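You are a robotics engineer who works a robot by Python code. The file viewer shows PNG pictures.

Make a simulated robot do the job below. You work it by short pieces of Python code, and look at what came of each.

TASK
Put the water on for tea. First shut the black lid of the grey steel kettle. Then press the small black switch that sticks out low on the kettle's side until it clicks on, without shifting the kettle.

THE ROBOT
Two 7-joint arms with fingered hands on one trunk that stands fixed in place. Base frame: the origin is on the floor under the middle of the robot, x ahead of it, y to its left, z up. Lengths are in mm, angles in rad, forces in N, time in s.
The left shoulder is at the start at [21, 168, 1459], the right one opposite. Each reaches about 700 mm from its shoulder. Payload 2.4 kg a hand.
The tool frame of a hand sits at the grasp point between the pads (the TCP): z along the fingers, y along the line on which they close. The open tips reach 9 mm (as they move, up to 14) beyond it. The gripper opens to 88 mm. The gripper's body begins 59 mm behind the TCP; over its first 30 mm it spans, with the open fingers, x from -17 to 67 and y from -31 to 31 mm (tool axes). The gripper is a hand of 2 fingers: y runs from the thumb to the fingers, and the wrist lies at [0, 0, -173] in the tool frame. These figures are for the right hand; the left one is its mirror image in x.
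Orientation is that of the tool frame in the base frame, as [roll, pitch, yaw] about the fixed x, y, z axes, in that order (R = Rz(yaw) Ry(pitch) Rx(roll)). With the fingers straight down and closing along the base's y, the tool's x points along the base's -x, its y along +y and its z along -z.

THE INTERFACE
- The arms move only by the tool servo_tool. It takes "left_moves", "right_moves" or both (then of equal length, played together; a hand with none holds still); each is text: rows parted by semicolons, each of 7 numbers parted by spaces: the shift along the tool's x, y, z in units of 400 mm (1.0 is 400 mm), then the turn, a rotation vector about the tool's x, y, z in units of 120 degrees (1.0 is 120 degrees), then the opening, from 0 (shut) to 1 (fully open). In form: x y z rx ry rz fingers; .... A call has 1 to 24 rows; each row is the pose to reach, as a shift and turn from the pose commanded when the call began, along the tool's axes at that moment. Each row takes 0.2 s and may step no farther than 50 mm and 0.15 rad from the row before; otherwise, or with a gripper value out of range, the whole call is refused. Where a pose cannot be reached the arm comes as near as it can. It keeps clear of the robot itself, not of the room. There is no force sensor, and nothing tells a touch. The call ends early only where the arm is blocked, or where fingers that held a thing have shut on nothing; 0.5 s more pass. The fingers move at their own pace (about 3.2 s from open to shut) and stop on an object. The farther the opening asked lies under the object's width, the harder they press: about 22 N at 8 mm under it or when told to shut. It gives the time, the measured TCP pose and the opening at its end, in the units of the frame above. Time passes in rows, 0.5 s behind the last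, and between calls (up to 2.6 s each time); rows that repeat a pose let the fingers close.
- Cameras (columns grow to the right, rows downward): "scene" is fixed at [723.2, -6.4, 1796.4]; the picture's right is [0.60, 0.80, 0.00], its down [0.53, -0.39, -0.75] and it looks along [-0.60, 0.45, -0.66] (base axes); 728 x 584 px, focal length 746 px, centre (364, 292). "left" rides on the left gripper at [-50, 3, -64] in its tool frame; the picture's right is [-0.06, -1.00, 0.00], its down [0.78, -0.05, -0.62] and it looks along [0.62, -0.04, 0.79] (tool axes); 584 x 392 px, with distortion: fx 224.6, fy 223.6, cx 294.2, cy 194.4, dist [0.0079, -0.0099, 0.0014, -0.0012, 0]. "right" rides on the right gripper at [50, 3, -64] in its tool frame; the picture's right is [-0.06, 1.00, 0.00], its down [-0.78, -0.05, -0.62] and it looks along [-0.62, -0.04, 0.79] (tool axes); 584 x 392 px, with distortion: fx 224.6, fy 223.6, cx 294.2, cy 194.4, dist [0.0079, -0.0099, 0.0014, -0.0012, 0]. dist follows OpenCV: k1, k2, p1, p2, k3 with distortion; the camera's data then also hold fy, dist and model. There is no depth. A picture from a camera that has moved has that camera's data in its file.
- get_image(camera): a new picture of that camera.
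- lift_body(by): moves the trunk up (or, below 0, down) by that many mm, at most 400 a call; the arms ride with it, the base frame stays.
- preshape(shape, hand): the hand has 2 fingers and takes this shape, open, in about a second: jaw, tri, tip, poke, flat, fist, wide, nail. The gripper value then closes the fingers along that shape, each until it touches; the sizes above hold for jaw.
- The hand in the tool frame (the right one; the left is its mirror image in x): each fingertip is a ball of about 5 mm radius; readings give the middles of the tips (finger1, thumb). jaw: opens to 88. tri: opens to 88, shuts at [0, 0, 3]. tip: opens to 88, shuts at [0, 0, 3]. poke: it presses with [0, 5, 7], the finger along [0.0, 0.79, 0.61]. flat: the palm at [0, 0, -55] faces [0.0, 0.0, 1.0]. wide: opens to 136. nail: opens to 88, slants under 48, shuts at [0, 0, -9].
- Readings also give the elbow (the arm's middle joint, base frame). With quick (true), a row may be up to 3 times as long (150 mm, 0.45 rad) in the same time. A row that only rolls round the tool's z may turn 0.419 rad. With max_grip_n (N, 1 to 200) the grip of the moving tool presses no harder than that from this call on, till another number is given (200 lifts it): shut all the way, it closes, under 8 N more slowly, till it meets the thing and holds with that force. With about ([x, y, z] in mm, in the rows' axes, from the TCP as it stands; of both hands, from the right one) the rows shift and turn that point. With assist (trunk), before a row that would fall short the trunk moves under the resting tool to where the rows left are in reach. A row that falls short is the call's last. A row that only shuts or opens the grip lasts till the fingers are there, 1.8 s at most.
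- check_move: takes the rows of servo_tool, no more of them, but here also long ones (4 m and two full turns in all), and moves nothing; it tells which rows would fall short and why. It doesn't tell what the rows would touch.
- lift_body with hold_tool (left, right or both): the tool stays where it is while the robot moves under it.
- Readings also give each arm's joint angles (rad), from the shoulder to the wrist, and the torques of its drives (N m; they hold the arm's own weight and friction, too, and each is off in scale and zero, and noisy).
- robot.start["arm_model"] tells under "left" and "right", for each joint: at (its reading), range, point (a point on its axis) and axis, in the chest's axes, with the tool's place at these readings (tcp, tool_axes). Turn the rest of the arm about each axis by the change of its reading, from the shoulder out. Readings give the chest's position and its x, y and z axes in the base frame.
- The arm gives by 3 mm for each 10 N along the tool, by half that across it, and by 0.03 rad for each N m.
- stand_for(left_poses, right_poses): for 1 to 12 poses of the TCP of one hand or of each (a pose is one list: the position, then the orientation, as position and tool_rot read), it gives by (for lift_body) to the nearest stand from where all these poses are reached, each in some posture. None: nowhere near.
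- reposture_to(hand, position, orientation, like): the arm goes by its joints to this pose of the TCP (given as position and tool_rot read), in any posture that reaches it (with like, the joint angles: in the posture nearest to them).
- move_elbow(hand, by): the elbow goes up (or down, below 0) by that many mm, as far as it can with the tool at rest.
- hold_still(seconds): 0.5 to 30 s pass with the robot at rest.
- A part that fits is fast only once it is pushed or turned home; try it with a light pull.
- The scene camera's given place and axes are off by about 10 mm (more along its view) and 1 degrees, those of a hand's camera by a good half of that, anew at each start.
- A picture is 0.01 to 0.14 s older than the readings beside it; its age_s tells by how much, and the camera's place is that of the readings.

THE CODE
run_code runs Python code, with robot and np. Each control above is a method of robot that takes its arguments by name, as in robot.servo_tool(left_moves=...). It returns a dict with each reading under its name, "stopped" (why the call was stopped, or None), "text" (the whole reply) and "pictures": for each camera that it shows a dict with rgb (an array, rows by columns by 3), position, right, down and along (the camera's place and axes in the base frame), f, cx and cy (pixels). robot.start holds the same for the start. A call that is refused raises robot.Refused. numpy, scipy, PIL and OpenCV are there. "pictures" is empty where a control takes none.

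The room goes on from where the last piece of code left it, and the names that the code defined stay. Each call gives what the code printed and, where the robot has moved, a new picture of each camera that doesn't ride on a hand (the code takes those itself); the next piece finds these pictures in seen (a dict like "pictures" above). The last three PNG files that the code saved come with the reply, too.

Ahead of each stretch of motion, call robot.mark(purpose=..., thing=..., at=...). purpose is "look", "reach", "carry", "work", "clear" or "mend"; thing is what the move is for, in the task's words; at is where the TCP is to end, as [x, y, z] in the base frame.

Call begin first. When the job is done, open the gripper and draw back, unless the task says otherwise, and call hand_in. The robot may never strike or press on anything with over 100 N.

Request:
begin()

```text
The code runs in /workdir/runs/start0.
time_s: 0.0
left_position: [259.7, 321.0, 1382.1]
left_tool_rot: [3.141, -0.002, -3.141]
left_opening: 88.1
left_shape: jaw
left_fingertips: [[0.6, 49.2, 2.9], [0.1, -50.3, 2.7]]
left_joint angles: [0.66, 1.466, -0.201, 2.147, -1.384, 1.998, -0.909]
left_joint torques: [3.53, 5.43, 2.85, -0.31, 0.02, 0.01, -0.02]
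left_elbow: [63.3, 436.1, 1450.5]
right_position: [301.3, 37.0, 1381.5]
right_tool_rot: [-3.139, -0.001, 3.14]
right_opening: 88.0
right_shape: jaw
right_fingertips: [[-0.7, 49.8, 4.3], [-0.2, -48.6, 3.1]]
right_joint angles: [1.67, 0.25, -1.314, 1.859, 1.742, -1.812, 0.07]
right_joint torques: [7.98, -1.04, 4.09, -0.59, -0.09, 0.16, 0.0]
right_elbow: [285.7, -209.5, 1491.4]
trunk travel left (down, up): [-687.0, 162.0]
chest position: [4.3, 3.0, 1457.5]
chest axes: [[1.0, -0.0002, -0.0059], [0.0002, 1.0, -0.0016], [0.0059, 0.0016, 1.0]]
at 0 s; pictures: scene
```

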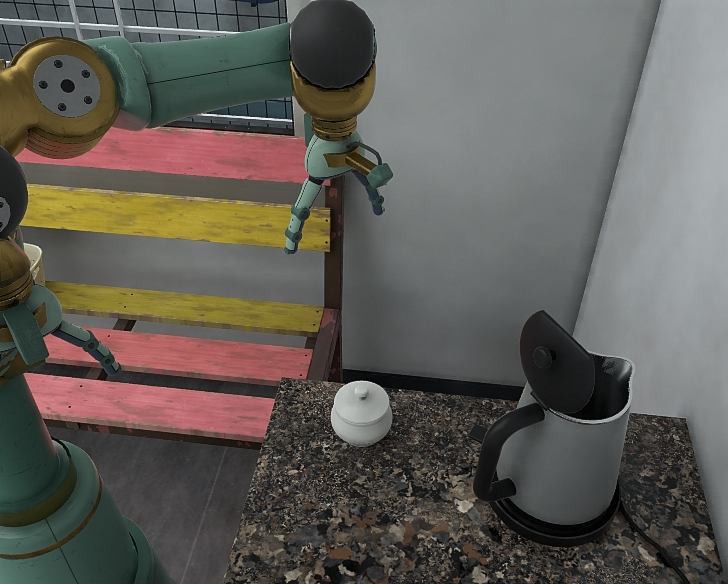

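```python
from PIL import Image
import cv2
print(robot.start.keys())
print(robot.start['arm_model'])
P={}
for c in ['scene','left','right']:
    r=robot.get_image(camera=c)
    p=r['pictures'][c]; P[c]=p
    print(c,{k:v for k,v in p.items() if k!='rgb'})
Image.fromarray(P['left']['rgb']).resize((1168,784),Image.LANCZOS).save('l.png')
Image.fromarray(P['right']['rgb']).resize((1168,784),Image.LANCZOS).save('r.png')
Image.fromarray(P['scene']['rgb']).crop((440,290,680,570)).resize((960,1120),Image.LANCZOS).save('s.png')
```

```text
dict_keys(['stopped', 'text', 'time_s', 'left_position', 'left_tool_rot', 'left_opening', 'left_shape', 'left_fingertips', 'left_joint angles', 'left_joint torques', 'left_elbow', 'right_position', 'right_tool_rot', 'right_opening', 'right_shape', 'right_fingertips', 'right_joint angles', 'right_joint torques', 'right_elbow', 'trunk travel left (down, up)', 'chest position', 'chest axes', 'pictures', 'arm_model'])
{'left': {'at': [0.65956, 1.46573, -0.20054, 2.14728, -1.38352, 1.99823, -0.90914], 'range': [[-1.15192, 2.96706], [-0.40143, 2.56563], [-2.56563, 2.56563], [0.03491, 2.51327], [-2.86234, 2.86234], [-2.00713, 2.00713], [-3.00197, 3.00197]], 'point': [[16.2, 101.4, 0.5], [16.2, 165.5, 0.6], [21.4, 246.2, -5.9], [58.2, 433.9, -9.0], [130.2, 411.7, 29.2], [251.5, 316.6, 100.2], [251.9, 316.7, 45.2]], 'axis': [[0.0, -1.0, -0.0016], [0.7886, -0.001, 0.6149], [-0.0645, -0.9946, 0.0812], [0.4422, -0.1014, -0.8912], [-0.7148, 0.5603, -0.4184], [0.6146, 0.7888, 0.0063], [-0.0072, -0.0023, 1.0]], 'slides': [False, False, False, False, False, False, False], 'tcp': [252.7, 317.0, -72.9], 'tool_axes': [[-1.0, 0.0003, -0.0072], [0.0003, 1.0, 0.0023], [0.0072, 0.0023, -1.0]]}, 'right': {'at': [1.66976, 0.24976, -1.31353, 1.85808, 1.74184, -1.8113,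 0.07034], 'range': [[-1.15192, 2.96706], [-0.40143, 2.56563], [-2.56563, 2.56563], [0.03491, 2.51327], [-2.86234, 2.86234], [-2.00713, 2.00713], [-3.00197, 3.00197]], 'point': [[16.2, -106.0, 0.2], [16.2, -170.1, 0.1], [94.4, -190.2, 8.1], [282.7, -211.3, 34.2], [304.1, -133.1, 58.1], [292.3, 31.2, 98.8], [292.7, 31.3, 43.8]], 'axis': [[0.0, -1.0, -0.0016], [0.1014, 0.0016, -0.9948], [0.964, -0.2473, 0.0978], [-0.1606, -0.2481, 0.9553], [-0.0698, 0.9683, 0.2397], [0.9975, 0.07, 0.0076], [0.0075, 0.0021, -1.0]], 'slides': [False, False, False, False, False, False, False], 'tcp': [293.6, 31.6, -74.3], 'tool_axes': [[-1.0, 0.0003, -0.0075], [0.0003, 1.0, 0.0021], [0.0075, 0.0021, -1.0]]}}
scene {'position': array([ 723.2,   -6.4, 1796.4]), 'right': array([0.5958, 0.8031, 0.    ]), 'down': array([ 0.5319, -0.3946, -0.7493]), 'along': array([-0.6017,  0.4464, -0.6623]), 'f': 746.3, 'cx': 364.0, 'cy': 292.0, 'age_s': 0.11}
left {'position': array([ 312.5,  324. , 1445. ]), 'right': array([ 0.0613, -0.9981,  0.0017]), 'down': array([-0.7833, -0.0471,  0.6199]), 'along': array([-0.6187, -0.0393, -0.7847]), 'f': 224.6, 'cx': 294.2, 'cy': 194.4, 'fy': 223.6, 'dist': array([ 0.0079, -0.0099,  0.0014, -0.0012,  0.    ]), 'model': 'radial', 'age_s': 0.025}
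right {'position': array([ 251. ,   40.4, 1443.9]), 'right': array([6.27e-02, 9.98e-01, 2.00e-04]), 'down': array([ 0.7854, -0.0495,  0.617 ]), 'along': array([ 0.6158, -0.0385, -0.7869]), 'f': 224.6, 'cx': 294.2, 'cy': 194.4, 'fy': 223.6, 'dist': array([ 0.0079, -0.0099,  0.0014, -0.0012,  0.    ]), 'model': 'radial', 'age_s': 0.03}
at 0 s; pictures: l.png, r.png, s.png
```

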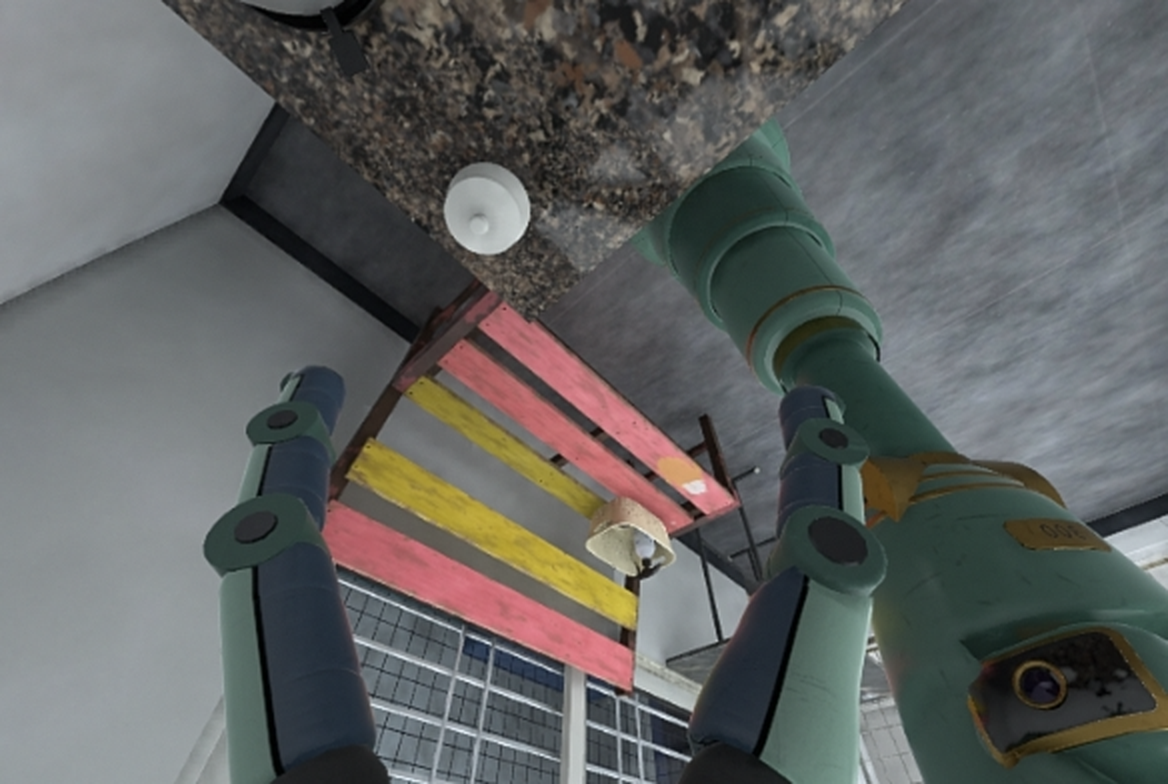

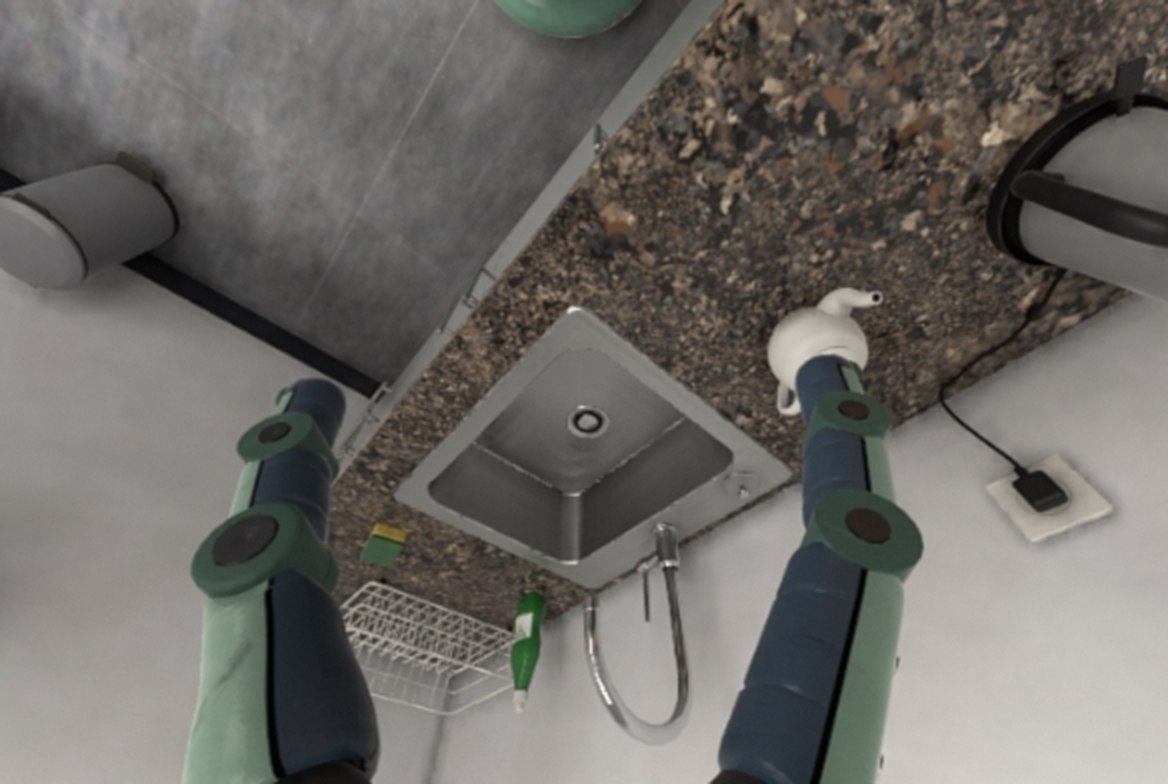

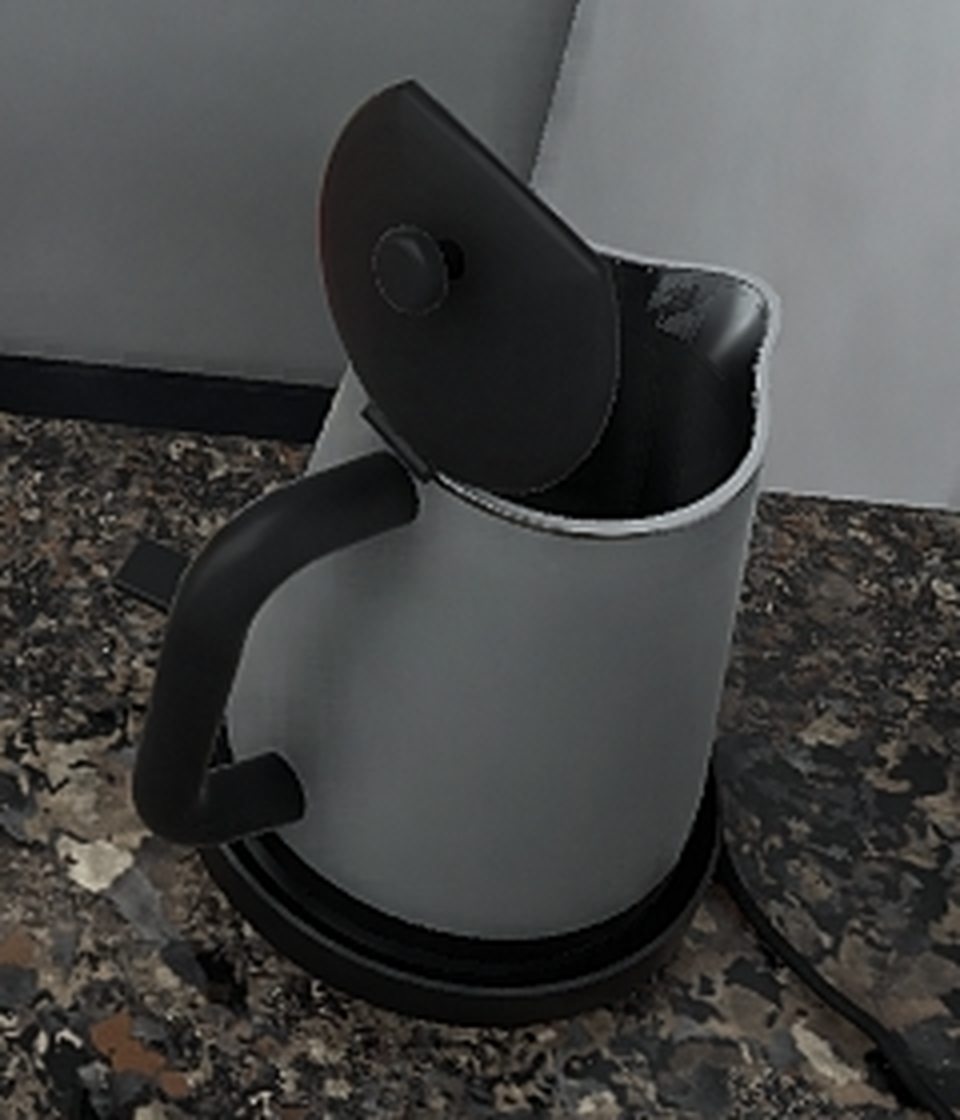

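```python
from PIL import ImageDraw
def crop(p,box,s,name,gamma=0.55,step=10):
    a=(255*(p['rgb']/255.)**gamma).astype(np.uint8)
    im=Image.fromarray(a).crop(box).resize(((box[2]-box[0])*s,(box[3]-box[1])*s),Image.BICUBIC)
    d=ImageDraw.Draw(im)
    for x in range((box[0]//step+1)*step,box[2],step):
        X=(x-box[0]+.5)*s; d.line([X,0,X,8],fill='yellow'); d.text((X+2,8),str(x),fill='yellow')
    for y in range((box[1]//step+1)*step,box[3],step):
        Y=(y-box[1]+.5)*s; d.line([0,Y,8,Y],fill='yellow'); d.text((10,Y-5),str(y),fill='yellow')
    im.save(name); return im
crop(P['left'],(110,0,210,60),10,'l.png')
crop(P['right'],(484,15,584,155),8,'r.png')
crop(P['scene'],(460,300,645,460),6,'s.png')
```

```text
at 0 s; pictures: l.png, r.png, s.png
```

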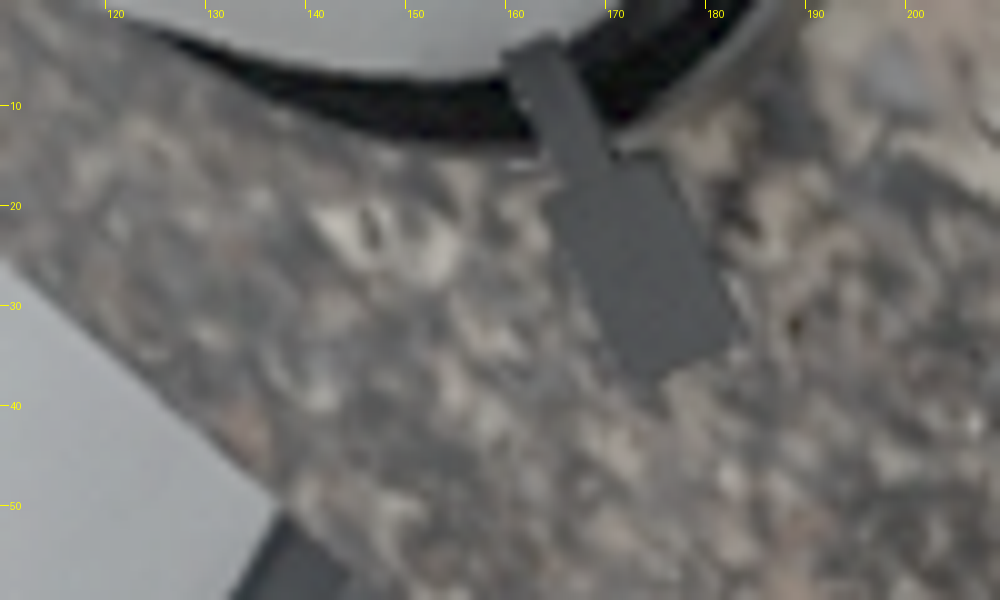

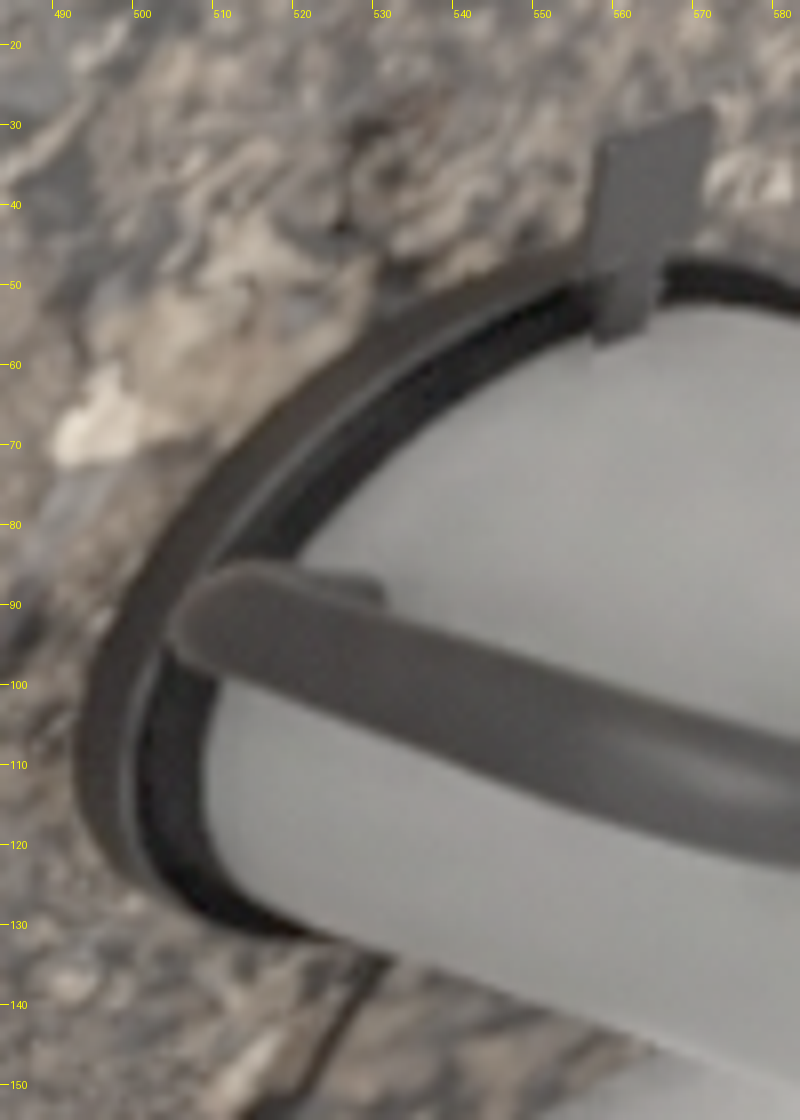

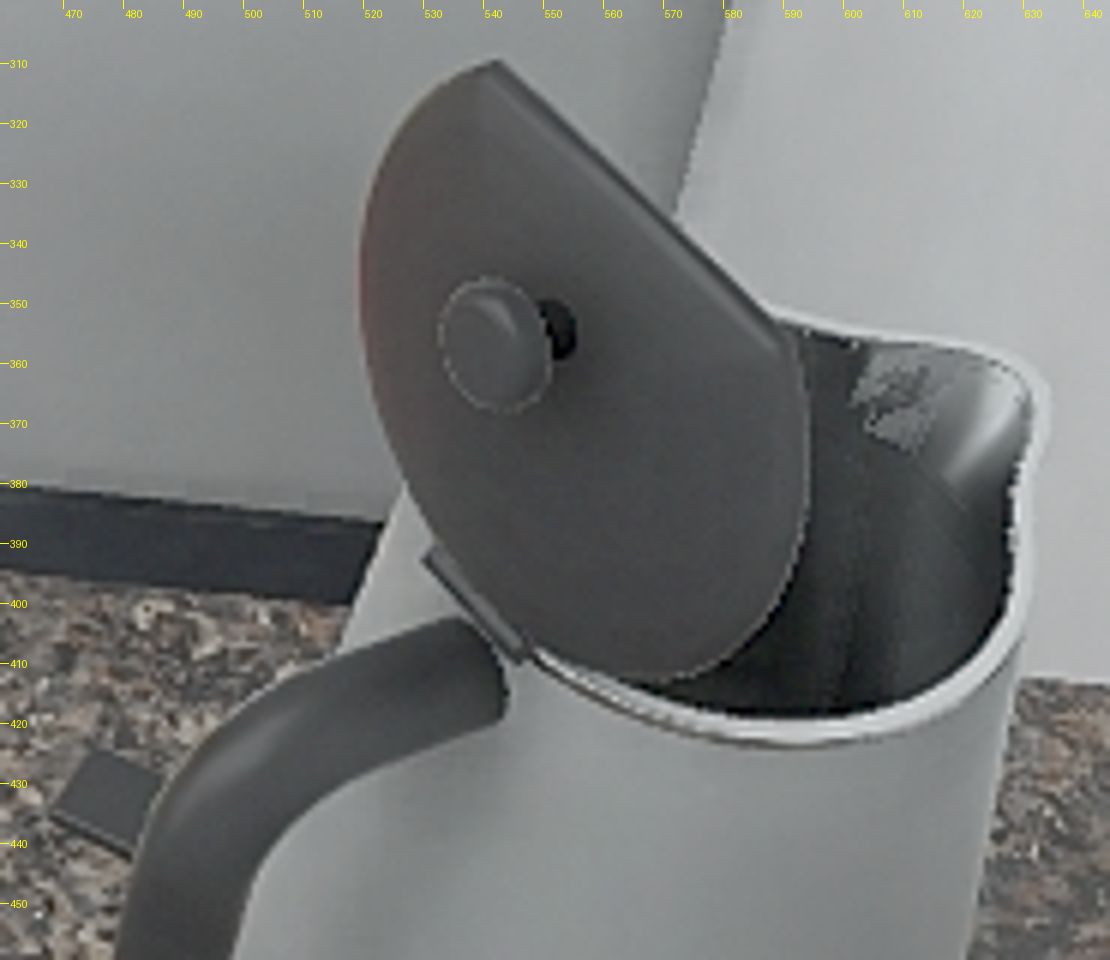

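```python
from scipy.spatial.transform import Rotation as Rot
from scipy.optimize import least_squares
np.set_printoptions(precision=2,suppress=True)
def K(p): return np.array([[p['f'],0,p['cx']],[0,p.get('fy',p['f']),p['cy']],[0,0,1.]])
def Rc(p): return np.array([p['right'],p['down'],p['along']]).T
def ray(p,uv):
    n=cv2.undistortPoints(np.array([[uv]],float),K(p),np.array(p.get('dist',np.zeros(5)),float))[0,0]
    d=Rc(p)@np.array([n[0],n[1],1]); return np.array(p['position'],float),d/np.linalg.norm(d)
def proj(p,X):
    X=np.atleast_2d(np.array(X,float)); c=(X-p['position'])@Rc(p)
    return cv2.projectPoints(c,np.zeros(3),np.zeros(3),K(p),np.array(p.get('dist',np.zeros(5)),float))[0][:,0]
def tri(*obs):
    A=np.zeros((3,3));b=np.zeros(3);rs=[ray(p,uv) for p,uv in obs]
    for o,d in rs:
        M=np.eye(3)-np.outer(d,d);A+=M;b+=M@o
    X=np.linalg.solve(A,b)
    return X,np.array([np.linalg.norm(np.cross(X-o,d)) for o,d in rs])
def onz(p,uv,z):
    o,d=ray(p,uv); return o+d*(z-o[2])/d[2]
S,L,R_=P['scene'],P['left'],P['right']
print('A',tri((S,(468,434.5)),(L,(184,33)),(R_,(558.5,32))), tri((L,(184,33)),(R_,(558.5,32))))
print('B',tri((S,(476,424.3)),(L,(172,39)),(R_,(572.5,27.5))), tri((L,(172,39)),(R_,(572.5,27.5))))
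print('root',tri((L,(162.5,4)),(R_,(561,56.5))))
print('corner',tri((S,(282,378)),(L,(267,161))))
print('sugar knob',tri((S,(362,391)),(L,(239.5,113))))
print('light speck',tri((S,(465,506)),(R_,(495.5,68))))
print('orange',tri((S,(341,553)),(R_,(417.5,48.5)),(L,(313.5,27.5))))
```

```text
A (array([285.46, 508.13, 957.03]), array([9.59, 8.55, 5.75])) (array([285.32, 513.14, 958.45]), array([5.39, 5.39]))
B (array([277.33, 530.86, 956.83]), array([10.71, 10.33,  6.84])) (array([276.76, 534.86, 960.71]), array([6.86, 6.86]))
root (array([324.24, 537.54, 962.32]), array([6.05, 6.05]))
corner (array([-22.22, 380.58, 872.13]), array([2.44, 2.44]))
sugar knob (array([143.35, 425.75, 962.96]), array([4.52, 4.52]))
light speck (array([354.16, 438.32, 926.58]), array([6.23, 6.23]))
orange (array([305.54, 278.89, 906.85]), array([11.87,  8.89,  7.77]))
at 0 s; pictures: none, as the robot has not moved
```

```python
def top(p,z,x0=-50,x1=700,y0=-50,y1=750,res=1.0):
    xs=np.arange(x0,x1,res);ys=np.arange(y1,y0,-res)
    X,Y=np.meshgrid(xs,ys);W=np.stack([X,Y,np.full_like(X,z)],-1).reshape(-1,3)
    c=(W-p['position'])@Rc(p)
    uv=proj(p,W); uv[(c[:,2]<1)|(np.hypot(c[:,0],c[:,1])>1.8*c[:,2])]=-10
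    uv=uv.reshape(X.shape+(2,)).astype(np.float32)
    return cv2.remap(p['rgb'],uv[...,0],uv[...,1],cv2.INTER_CUBIC)
T={c:top(P[c],910) for c in P}
Image.fromarray((255*(np.hstack([T[c] for c in P])/255.)**.7).astype(np.uint8)).save('t.png')
```

```text
at 0 s; pictures: none, as the robot has not moved
```

View /workdir/runs/start0/t.png

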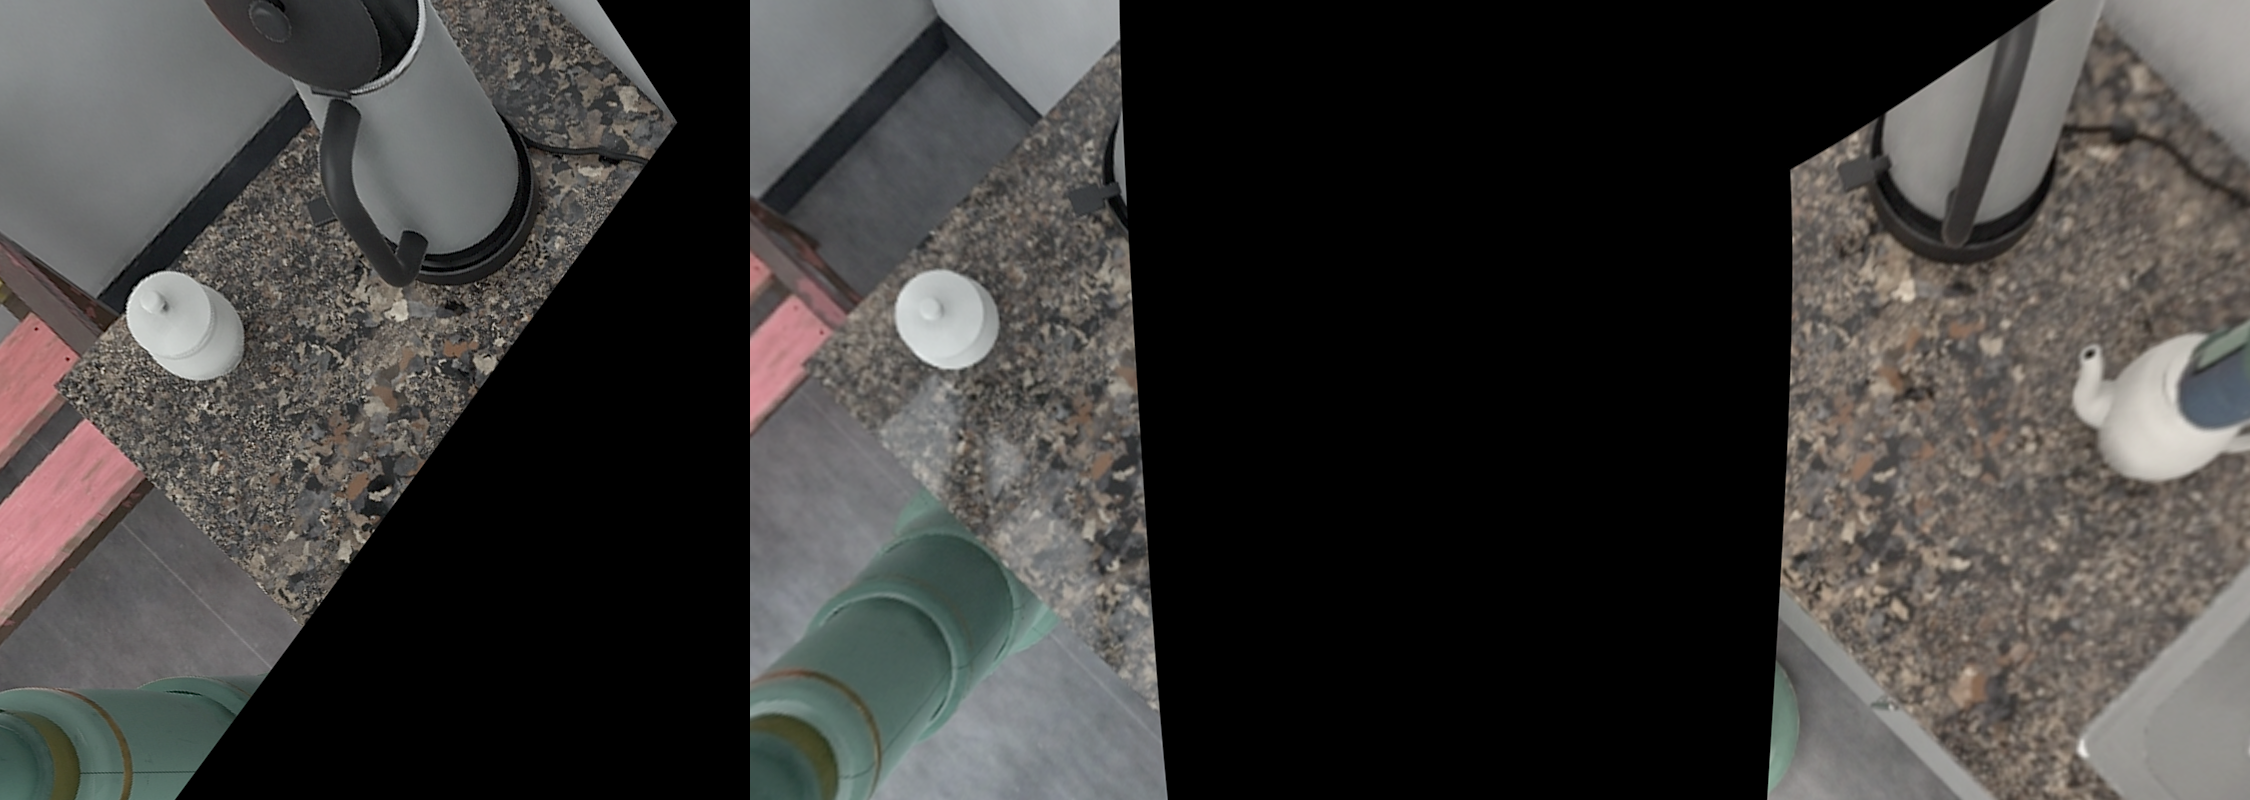

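```python
def match(pa,pb,z,box=(-50,700,-50,750),h=22,sr=40,step=22,thr=0.6,blur=1.5):
    x0,x1,y0,y1=box
    A=top(pa,z,*box);B=top(pb,z,*box)
    ma=A.sum(2)>0;mb=B.sum(2)>0
    f=lambda I:(lambda g:cv2.GaussianBlur(g,(0,0),blur)-cv2.GaussianBlur(g,(0,0),10))(cv2.cvtColor(I,cv2.COLOR_RGB2GRAY).astype(np.float32))
    a,b=f(A),f(B);out=[]
    for r in range(h+sr,a.shape[0]-h-sr,step):
        for c in range(h+sr,a.shape[1]-h-sr,step):
            if ma[r-h:r+h+1,c-h:c+h+1].mean()<.995: continue
            t=a[r-h:r+h+1,c-h:c+h+1]
            if np.median(np.abs(t))<3: continue
            m=cv2.matchTemplate(b[r-h-sr:r+h+sr+1,c-h-sr:c+h+sr+1],t,cv2.TM_CCOEFF_NORMED)
            _,mx,_,(i,j)=cv2.minMaxLoc(m)
            if mx<thr or min(i,j)<1 or max(i,j)>=2*sr: continue
            r2,c2=r+j-sr,c+i-sr
            if mb[r2-h:r2+h+1,c2-h:c2+h+1].mean()<.995: continue
            di=.5*(m[j,i-1]-m[j,i+1])/(m[j,i-1]-2*mx+m[j,i+1]);dj=.5*(m[j-1,i]-m[j+1,i])/(m[j-1,i]-2*mx+m[j+1,i])
            out.append([x0+c,y1-r,x0+c2+di,y1-r2-dj,mx])
    out=np.array(out)
    if len(out)<5: return []
    H,inl=cv2.findHomography(out[:,:2],out[:,2:4],cv2.RANSAC,1.2)
    out=out[inl[:,0]>0]
    print(len(inl),len(out),(out[:,2:4]-out[:,:2]).mean(0))
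    ua=proj(pa,np.c_[out[:,:2],np.full(len(out),z)]);ub=proj(pb,np.c_[out[:,2:4],np.full(len(out),z)])
    return list(zip(ua,ub))
mSL=match(S,L,910);mSR=match(S,R_,910);mLR=match(L,R_,910,step=10)
crop(S,(270,160,410,265),7,'s.png',gamma=.8)
crop(S,(60,320,140,390),10,'s2.png',gamma=.8)
st=robot.start
def TR(r,h): return np.array(r[h+'_position'],float),Rot.from_euler('xyz',r[h+'_tool_rot']).as_matrix()
for h in ['left','right']:
    p,Rm=TR(st,h)
    W=[p+Rm@np.array(t) for t in [[0,49.5,3],[0,-49.5,3]]]
    print(h,proj(S,W),proj(P[h],W))
```

```text
178 135 [-4.75 19.78]
90 80 [ 6.6 19.9]
325 314 [10.66 -0.09]
left [[391.35 206.78]
 [305.82 244.24]] [[158.31 190.07]
 [421.58 202.12]]
right [[133.48 360.1 ]
 [  1.61 420.65]] [[430.69 185.81]
 [161.42 199.26]]
at 0 s; pictures: s.png, s2.png
```

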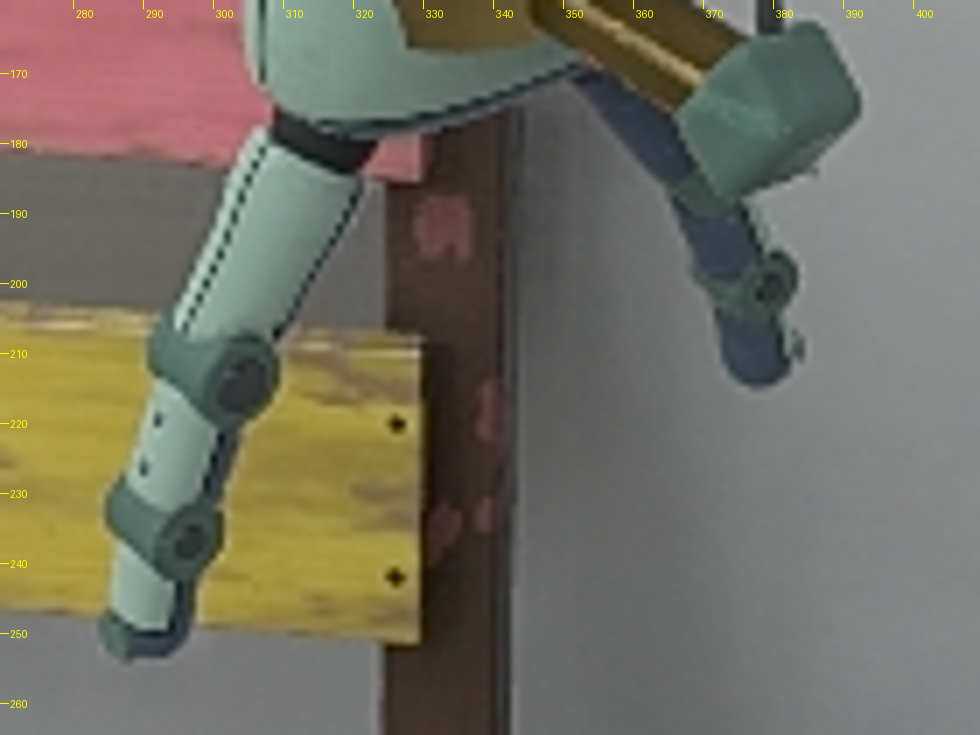

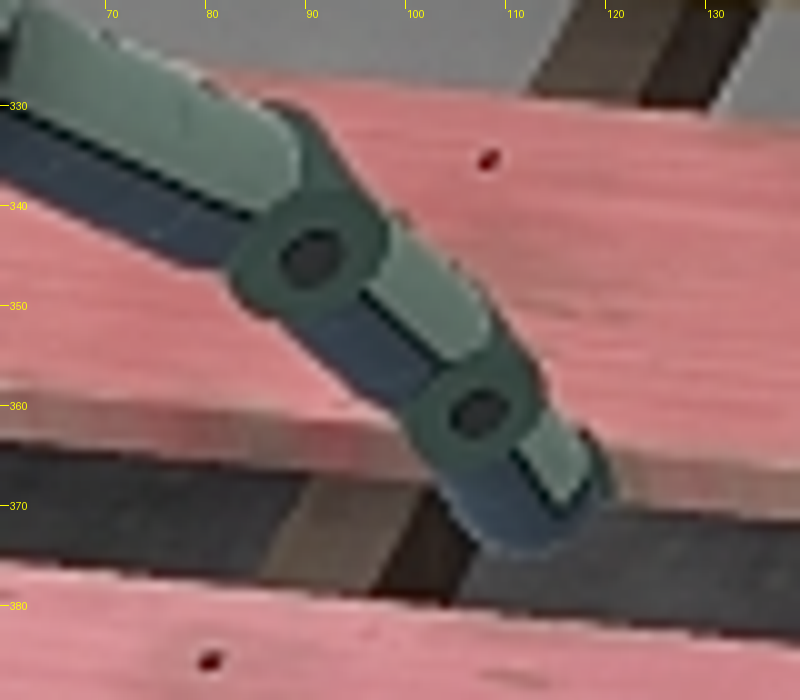

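```python
def corr(p,e):
    q=dict(p);R0=Rc(p);U,_,Vt=np.linalg.svd(R0);R0=U@Vt
    Rn=R0@Rot.from_rotvec(e[3:6]).as_matrix()
    q['position']=np.array(p['position'])+R0@e[:3];q['right'],q['down'],q['along']=Rn.T;return q
def rays(p,uv):
    n=cv2.undistortPoints(np.array(uv,float).reshape(-1,1,2),K(p),np.array(p.get('dist',np.zeros(5)),float))[:,0]
    d=np.c_[n,np.ones(len(n))]@Rc(p).T;return np.array(p['position'],float),d/np.linalg.norm(d,axis=1)[:,None]
def onzs(p,uv,z):
    o,d=rays(p,uv);return o+d*((z-o[2])/d[:,2])[:,None]
pl,Rl=TR(st,'left');pr,Rr=TR(st,'right')
f1,th=np.array([0,49.5,3]),np.array([0,-49.5,3])
known=[('scene',S,pl+Rl@f1,(377.5,209),1.5),('scene',S,pl+Rl@th,(290.5,248),1.5),('scene',S,pr+Rr@f1,(113.5,369),1.5),
 ('left',L,pl+Rl@f1,(157.5,196),4),('left',L,pl+Rl@th,(405,206),4),('right',R_,pr+Rr@f1,(415,191),4),('right',R_,pr+Rr@th,(156,203),4)]
pairs=[('scene',S,'left',L,mSL),('scene',S,'right',R_,mSR),('left',L,'right',R_,mLR[::5])]
free=[[('scene',S,(468,434.5)),('left',L,(184,33)),('right',R_,(558.5,32))],[('scene',S,(476,424.3)),('left',L,(172,39)),('right',R_,(572.5,27.5))],[('scene',S,(362,391)),('left',L,(239.5,113))]]
idx={'scene':0,'left':6,'right':12}
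def res(x):
    C=lambda n,p:corr(p,x[idx[n]:idx[n]+6])
    r=[x[0:3]/[10,10,15],x[3:6]/.0175,x[6:9]/5,x[9:12]/.01,x[12:15]/5,x[15:18]/.01]
    for n,p,W,uv,s in known: r.append((proj(C(n,p),W)[0]-uv)/s)
    for a,pa,b,pb,m in pairs:
        m=np.array(m);r.append((onzs(C(a,pa),m[:,0],x[18])-onzs(C(b,pb),m[:,1],x[18]))[:,:2].ravel()/1.2)
    for f in free:
        ob=[(C(n,p),uv) for n,p,uv in f];X,_=tri(*ob)
        for q,uv in ob:r.append((proj(q,X)[0]-uv)/1.)
    return np.concatenate(r)
x0=np.zeros(19);x0[18]=910
sol=least_squares(res,x0,x_scale=[1,1,1,.002,.002,.002]*3+[1],loss='soft_l1',diff_step=None);E=sol.x
np.set_printoptions(precision=3,suppress=True)
print(E,np.sqrt(np.mean(sol.fun**2)),np.sqrt(np.diag(np.linalg.inv(sol.jac.T@sol.jac))));print(sol.fun[18:32])
C=lambda n,p:corr(p,E[idx[n]:idx[n]+6])
for f in free: print(tri(*[(C(n,p),uv) for n,p,uv in f]))
Sc,Lc,Rcc=C('scene',S),C('left',L),C('right',R_)
print('root',tri((Lc,(162.5,4)),(Rcc,(561,56.5))))
crop(S,(460,380,645,560),6,'s.png')
```

```text
[  3.354  -0.534  11.148   0.005   0.014   0.004   4.949  -1.076  -5.756
   0.004  -0.011   0.004   4.806  -1.739  -3.203   0.001  -0.006  -0.009
 908.457] 0.22023267596137366 [3.759 1.873 3.407 0.002 0.005 0.004 1.283 1.219 1.33  0.004 0.005 0.005
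 1.054 1.04  1.477 0.002 0.004 0.005 3.693]
[ 0.108  0.387  0.061 -0.132 -0.205 -1.358  0.125 -0.395 -0.055 -0.336
 -0.109  0.245 -0.045 -0.108]
(array([286.395, 521.026, 945.741]), array([1.166, 0.858, 0.918]))
(array([277.814, 545.764, 943.378]), array([0.259, 1.15 , 1.04 ]))
(array([164.247, 424.237, 994.915]), array([1.682, 1.682]))
root (array([326.933, 547.326, 946.837]), array([0.323, 0.323]))
at 0 s; pictures: s.png
```

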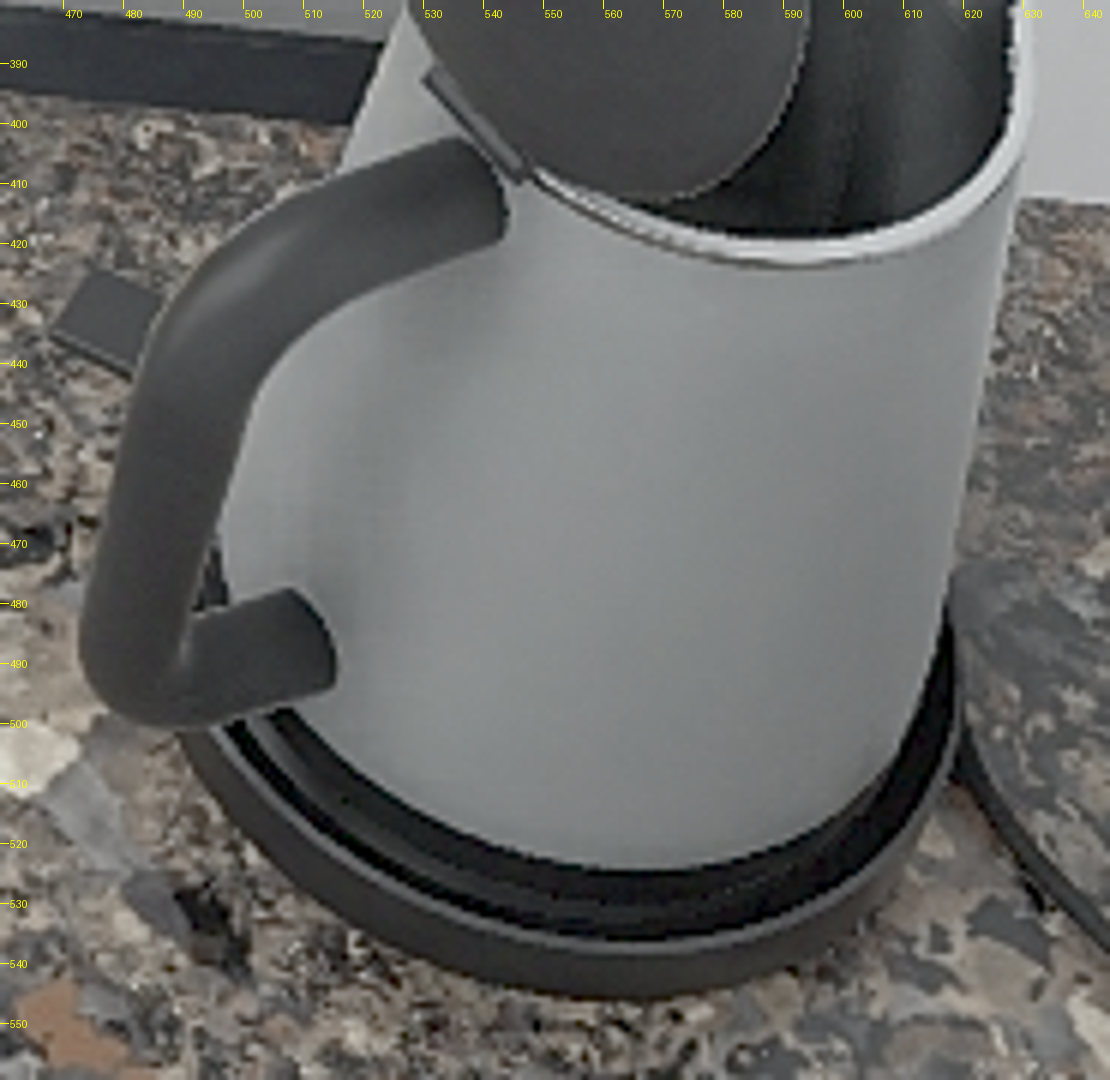

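```python
def circ(obs,z=None,c=None,x0=(400,570,80,930)):
    def f(x):
        zz=x[3] if z is None else z;cc=x[:2] if c is None else np.array(c)
        return np.concatenate([np.linalg.norm(onzs(p,uv,zz)[:,:2]-cc,axis=1)-x[2] for p,uv in obs]+[1e-4*(x-np.array(x0))])
    s=least_squares(f,x0);return s.x,s.fun[:-4]
print(circ([(Sc,[(489.5,503),(495,511),(505,522),(520,533.5),(540,542.5),(565,546),(590,541),(605,531)]),(Rcc,[(492.5,110),(495,95),(503,80),(513,68),(527,57),(542,49)])],z=908.5))
print(circ([(Sc,[(495,501),(510,520),(530,531),(560,537.3),(585,535),(605,524),(615,511),(619,495)]),(Rcc,[(499.3,113),(502,98),(512,81),(530,63),(545,53)])]))
b=circ([(Sc,[(510,499),(525,513),(545,522),(568,524.5),(590,520),(605,509),(496.5,472)]),(Rcc,[(508.7,112),(511,99),(521,84),(540,65),(555,56),(570,52.5),(512,124)]),(Lc,[(150,7.5),(140,5.5),(170,1)])]);print(b)
rim=[(550,409.5),(565,417),(590,421),(610,418),(622,410),(628,400),(629.5,390),(590,352)]
print(circ([(Sc,rim)],c=b[0][:2],x0=(400,570,60,1130)))
```

```text
(array([399.941, 573.691,  90.663, 930.   ]), array([-0.155, -1.067, -1.612, -1.297, -0.741, -0.406,  0.266,  0.526,
        0.592,  1.528,  1.869,  1.849, -0.088, -1.264]))
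(array([400.618, 570.038,  89.881, 932.34 ]), array([-1.004,  2.073,  0.886, -0.539,  0.128,  0.077,  0.129, -0.103,
       -1.441, -0.168, -0.089, -0.266,  0.316]))
(array([400.273, 575.493,  78.697, 938.098]), array([-0.986,  0.487,  0.344, -0.616, -0.3  , -0.364, -0.338, -0.148,
        0.993, -1.498,  0.162,  1.346,  0.641,  1.342, -0.074, -0.6  ,
       -0.39 ]))
(array([ 400.   ,  570.   ,   57.284, 1118.71 ]), array([ 2.033,  1.058, -0.921, -0.757, -1.175, -1.121, -0.209,  1.091]))
at 0 s; pictures: none, as the robot has not moved
```

```python
for z in [1115,1120,1125]:
    print(z,circ([(Sc,rim)],z=z,x0=(400,570,60,1130))[0][:3])
    h1,h2=onz(Sc,(530.5,392),z+2),onz(Sc,(547,409.5),z+2);sp=onz(Sc,(632,362),z)
    print(h1,h2,(h1+h2)/2,'spout',sp)
zc=1120
cc=circ([(Sc,rim)],z=zc,x0=(400,570,60,1130))[0]
H=onz(Sc,(538.7,400.7),zc+2)
def lidf(x,ret=False):
    yaw,a,l,w,lk,hk=x
    u=np.array([np.cos(yaw),np.sin(yaw),0]);v=np.array([np.sin(yaw),-np.cos(yaw),0]);e=u*np.cos(a)+np.array([0,0,np.sin(a)]);n=-u*np.sin(a)+np.array([0,0,np.cos(a)])
    W=[H+e*l-v*w,H+e*l+v*w,H+e*lk+n*hk,H+e*lk+n*4]
    if ret:return W
    return np.r_[(proj(Sc,W)-np.array([(542,310),(589.5,354),(541.5,357),(551.5,354.5)])).ravel(),(np.hypot(l-58,w)-56)/3]
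s=least_squares(lidf,[1.5,1.3,90,45,55,20]);print(s.x,np.degrees(s.x[:2]),s.fun,H,lidf(s.x,True))
print('handle low',tri((Sc,(483,491)),(Rcc,(512,92))))
```

```text
1115 [396.429 577.965  58.699]
[ 372.062  519.372 1117.   ] [ 402.201  514.896 1117.   ] [ 387.132  517.134 1117.   ] spout [ 412.984  658.265 1115.   ]
1120 [398.814 573.691  58.264]
[ 374.636  515.521 1122.   ] [ 404.551  511.079 1122.   ] [ 389.593  513.3   1122.   ] spout [ 415.247  653.396 1120.   ]
1125 [401.2   569.417  57.829]
[ 377.209  511.67  1127.   ] [ 406.901  507.261 1127.   ] [ 392.055  509.466 1127.   ] spout [ 417.51   648.527 1125.   ]
[  1.423   1.444 107.108  38.471  75.077  20.899] [81.536 82.754] [-0.367  0.252 -0.857  0.073  0.388  1.155  2.058 -0.262  2.128] [ 389.677  513.285 1122.   ] [array([ 353.613,  532.309, 1228.252]), array([ 429.717,  520.985, 1228.252]), array([ 388.019,  502.144, 1199.113]), array([ 390.486,  518.726, 1196.982])]
handle low (array([380.358, 453.919, 980.881]), array([0.445, 0.445]))
at 0 s; pictures: none, as the robot has not moved
```

```python
outl=[(535,312.5),(527,319.5),(521.5,330),(519.3,345),(521.5,364),(527,379.5),(535,393),(550,407.5),(560,412),(570,413),(580,409.5),(589,400),(593.5,386),(594.3,372)]
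def lidg(x):
    yaw=np.radians(81.3);a,lc,r,off=x
    u=np.array([np.cos(yaw),np.sin(yaw),0]);e=u*np.cos(a)+np.array([0,0,np.sin(a)]);n=-u*np.sin(a)+np.array([0,0,np.cos(a)])
    c0=H+e*lc+n*off;o,d=rays(Sc,outl);W=o+d*(((c0-o)@n)/(d@n))[:,None]
    return np.r_[np.linalg.norm(W-c0,axis=1)-r,off/3]
s=least_squares(lidg,[1.3,60,56,0]);print(s.x,np.degrees(s.x[0]),s.fun)
def ori(az,tilt):
    az,t=np.radians([az,tilt]);u=np.array([np.cos(az),np.sin(az),0]);k=np.array([0,0,1.])
    z=u*np.sin(t)-k*np.cos(t);x=-(u*np.cos(t)+k*np.sin(t));return np.array([x,np.cross(z,x),z]).T
eul=lambda M:Rot.from_matrix(M).as_euler('xyz')
pose=lambda p,M:[float(v) for v in list(p)+list(eul(M))]
for az in [81,70]:
  ps=[pose((380,450,1200),ori(az,58)),pose((388,500,1195),ori(az,58)),pose((399,574,1145),ori(az,35)),pose((295,537,1000),ori(az,22)),pose((295,537,935),ori(az,22))]
  print(robot.stand_for(left_poses=ps)['text'])
```

```text
[ 1.42  61.953 58.998 -0.667] 81.36633482860233 [ 0.011 -0.035  0.187 -0.111 -0.135 -0.118  0.016  0.214  0.045  0.007
 -0.095  0.102 -0.179  0.091 -0.222]
by: -200.0
by: -200.0
at 0 s; pictures: scene
```

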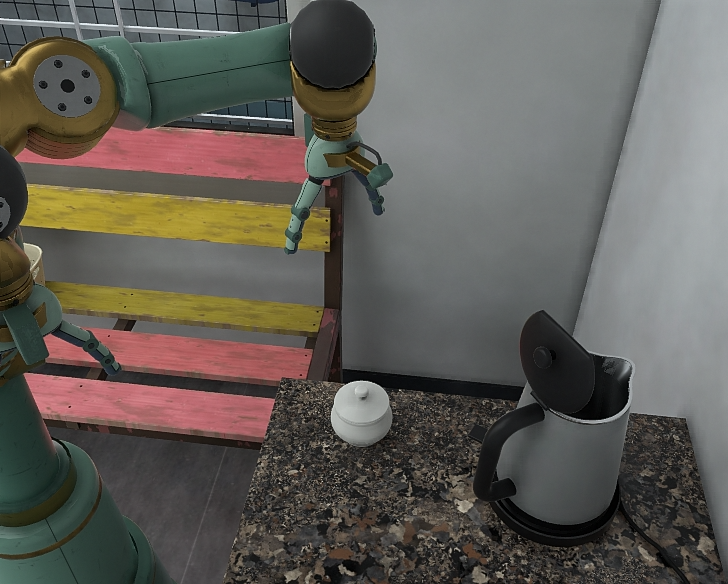

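```python
from scipy.spatial.transform import Slerp
def rows(p0,R0,path):
    out=[]
    for p,M,g in path:
        d=R0.T@(np.array(p)-p0)/400;w=Rot.from_matrix(R0.T@M).as_rotvec()/np.radians(120)
        out.append(' '.join('%.5f'%v for v in [*d,*w,g]))
    return '; '.join(out)
robot.mark(purpose='reach',thing='black lid of the kettle',at=[260,321,1182])
r=robot.lift_body(by=-200);print(r['text'])
p0,R0=TR(r,'left')
AZ=81.3
u=np.array([np.cos(np.radians(AZ)),np.sin(np.radians(AZ)),0]);v=np.array([u[1],-u[0],0]);kz=np.array([0,0,1.])
pA=H-55*u+np.array([0,0,85]);RA=ori(AZ,58)
sl=Slerp([0,1],Rot.from_matrix([R0,RA]));N=16
def ease(t): return .5*t+.5*(3*t*t-2*t**3)
path=[(p0+(pA-p0)*ease(i/N),sl(ease(i/N)).as_matrix(),max(0,1-i/(N-1))) for i in range(1,N+1)]
print(pA,robot.check_move(left_moves=rows(p0,R0,path))['text'])
```

```text
time_s: 3.5
left_position: [260.5, 320.7, 1182.9]
left_tool_rot: [-3.141, -0.002, -3.141]
left_opening: 88.1
left_shape: jaw
left_fingertips: [[0.6, 49.2, 2.9], [0.1, -50.3, 2.7]]
left_joint angles: [0.651, 1.562, -0.204, 2.171, -1.333, 1.913, -0.927]
left_joint torques: [3.05, 5.62, 2.84, -0.46, 0.0, 0.01, -0.02]
left_elbow: [54.2, 437.6, 1266.1]
right_position: [301.2, 36.3, 1182.8]
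right_tool_rot: [-3.139, -0.001, 3.14]
right_opening: 88.0
right_shape: jaw
right_fingertips: [[-0.7, 49.8, 4.3], [0.1, -50.0, 3.3]]
right_joint angles: [1.569, 0.204, -1.166, 1.885, 1.663, -1.958, 0.122]
right_joint torques: [8.1, -1.1, 3.57, -0.15, -0.14, 0.14, 0.0]
right_elbow: [298.8, -198.7, 1261.3]
trunk travel left (down, up): [-487.0, 362.0]
chest position: [11.8, 1.9, 1259.2]
chest axes: [[0.9994, -0.0001, -0.0359], [0.0, 1.0, -0.0016], [0.0359, 0.0016, 0.9994]]
[ 381.357  458.918 1207.   ] every row is in reach
left fingertips at the last pose, as now bent (base frame): [[332.0, 468.0, 1206.0], [429.0, 453.0, 1206.0]]
at 3 s; pictures: scene
```

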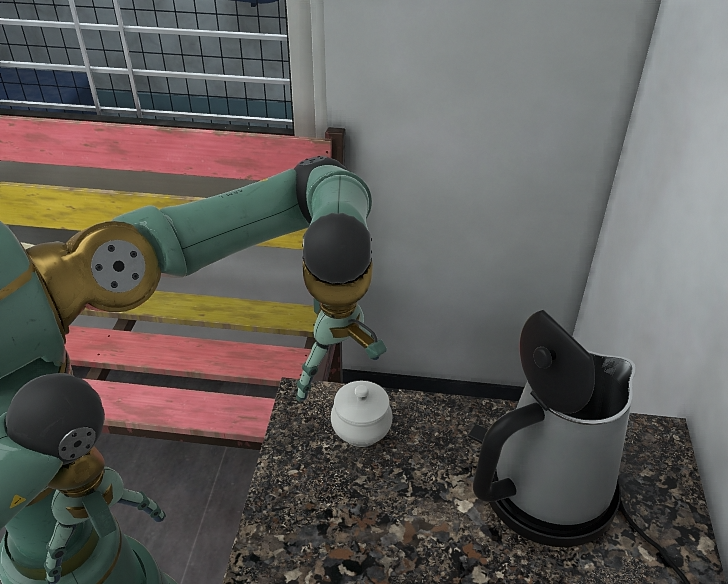

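```python
L1=robot.get_image(camera='left')['pictures']['left'];R1=robot.get_image(camera='right')['pictures']['right'];S1=seen['scene'];r1=r
robot.mark(purpose='reach',thing='black lid of the kettle',at=[float(x) for x in pA])
r=robot.servo_tool(left_moves=rows(p0,R0,path));print(r['text']);r2=r
L2=robot.get_image(camera='left')['pictures']['left']
S2=robot.get_image(camera='scene')['pictures']['scene']
crop(L2,(0,0,584,392),2,'l.png',gamma=.7,step=50)
crop(S2,(420,290,640,460),5,'s.png',gamma=.7)
```

```text
time_s: 7.2
left_position: [379.9, 460.6, 1206.8]
left_tool_rot: [-3.139, 1.014, -1.724]
left_opening: 0.0
left_shape: jaw
left_fingertips: [[-0.2, 4.1, 4.1], [0.2, -1.2, 3.0]]
left_joint angles: [1.44, 1.276, -1.216, 1.841, -2.611, 2.012, 0.038]
left_joint torques: [5.25, 1.45, 3.47, 0.15, -0.16, 0.01, -0.06]
left_elbow: [133.0, 418.7, 1251.6]
right_position: [301.4, 36.1, 1182.3]
right_tool_rot: [-3.139, -0.001, 3.14]
right_opening: 88.0
right_shape: jaw
right_fingertips: [[-0.7, 49.8, 4.3], [0.1, -50.0, 3.3]]
right_joint angles: [1.567, 0.204, -1.168, 1.888, 1.663, -1.958, 0.124]
right_joint torques: [8.06, -1.06, 3.97, -0.37, -0.11, 0.16, -0.02]
right_elbow: [298.8, -198.7, 1261.3]
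left joints allow a turn about the tool's z of: [3.142, -2.967]
trunk travel left (down, up): [-487.0, 362.0]
chest position: [12.3, 1.9, 1259.6]
chest axes: [[0.9993, -0.0001, -0.0363], [0.0, 1.0, -0.0016], [0.0363, 0.0016, 0.9993]]
at 7 s; pictures: scene, l.png, s.png
```

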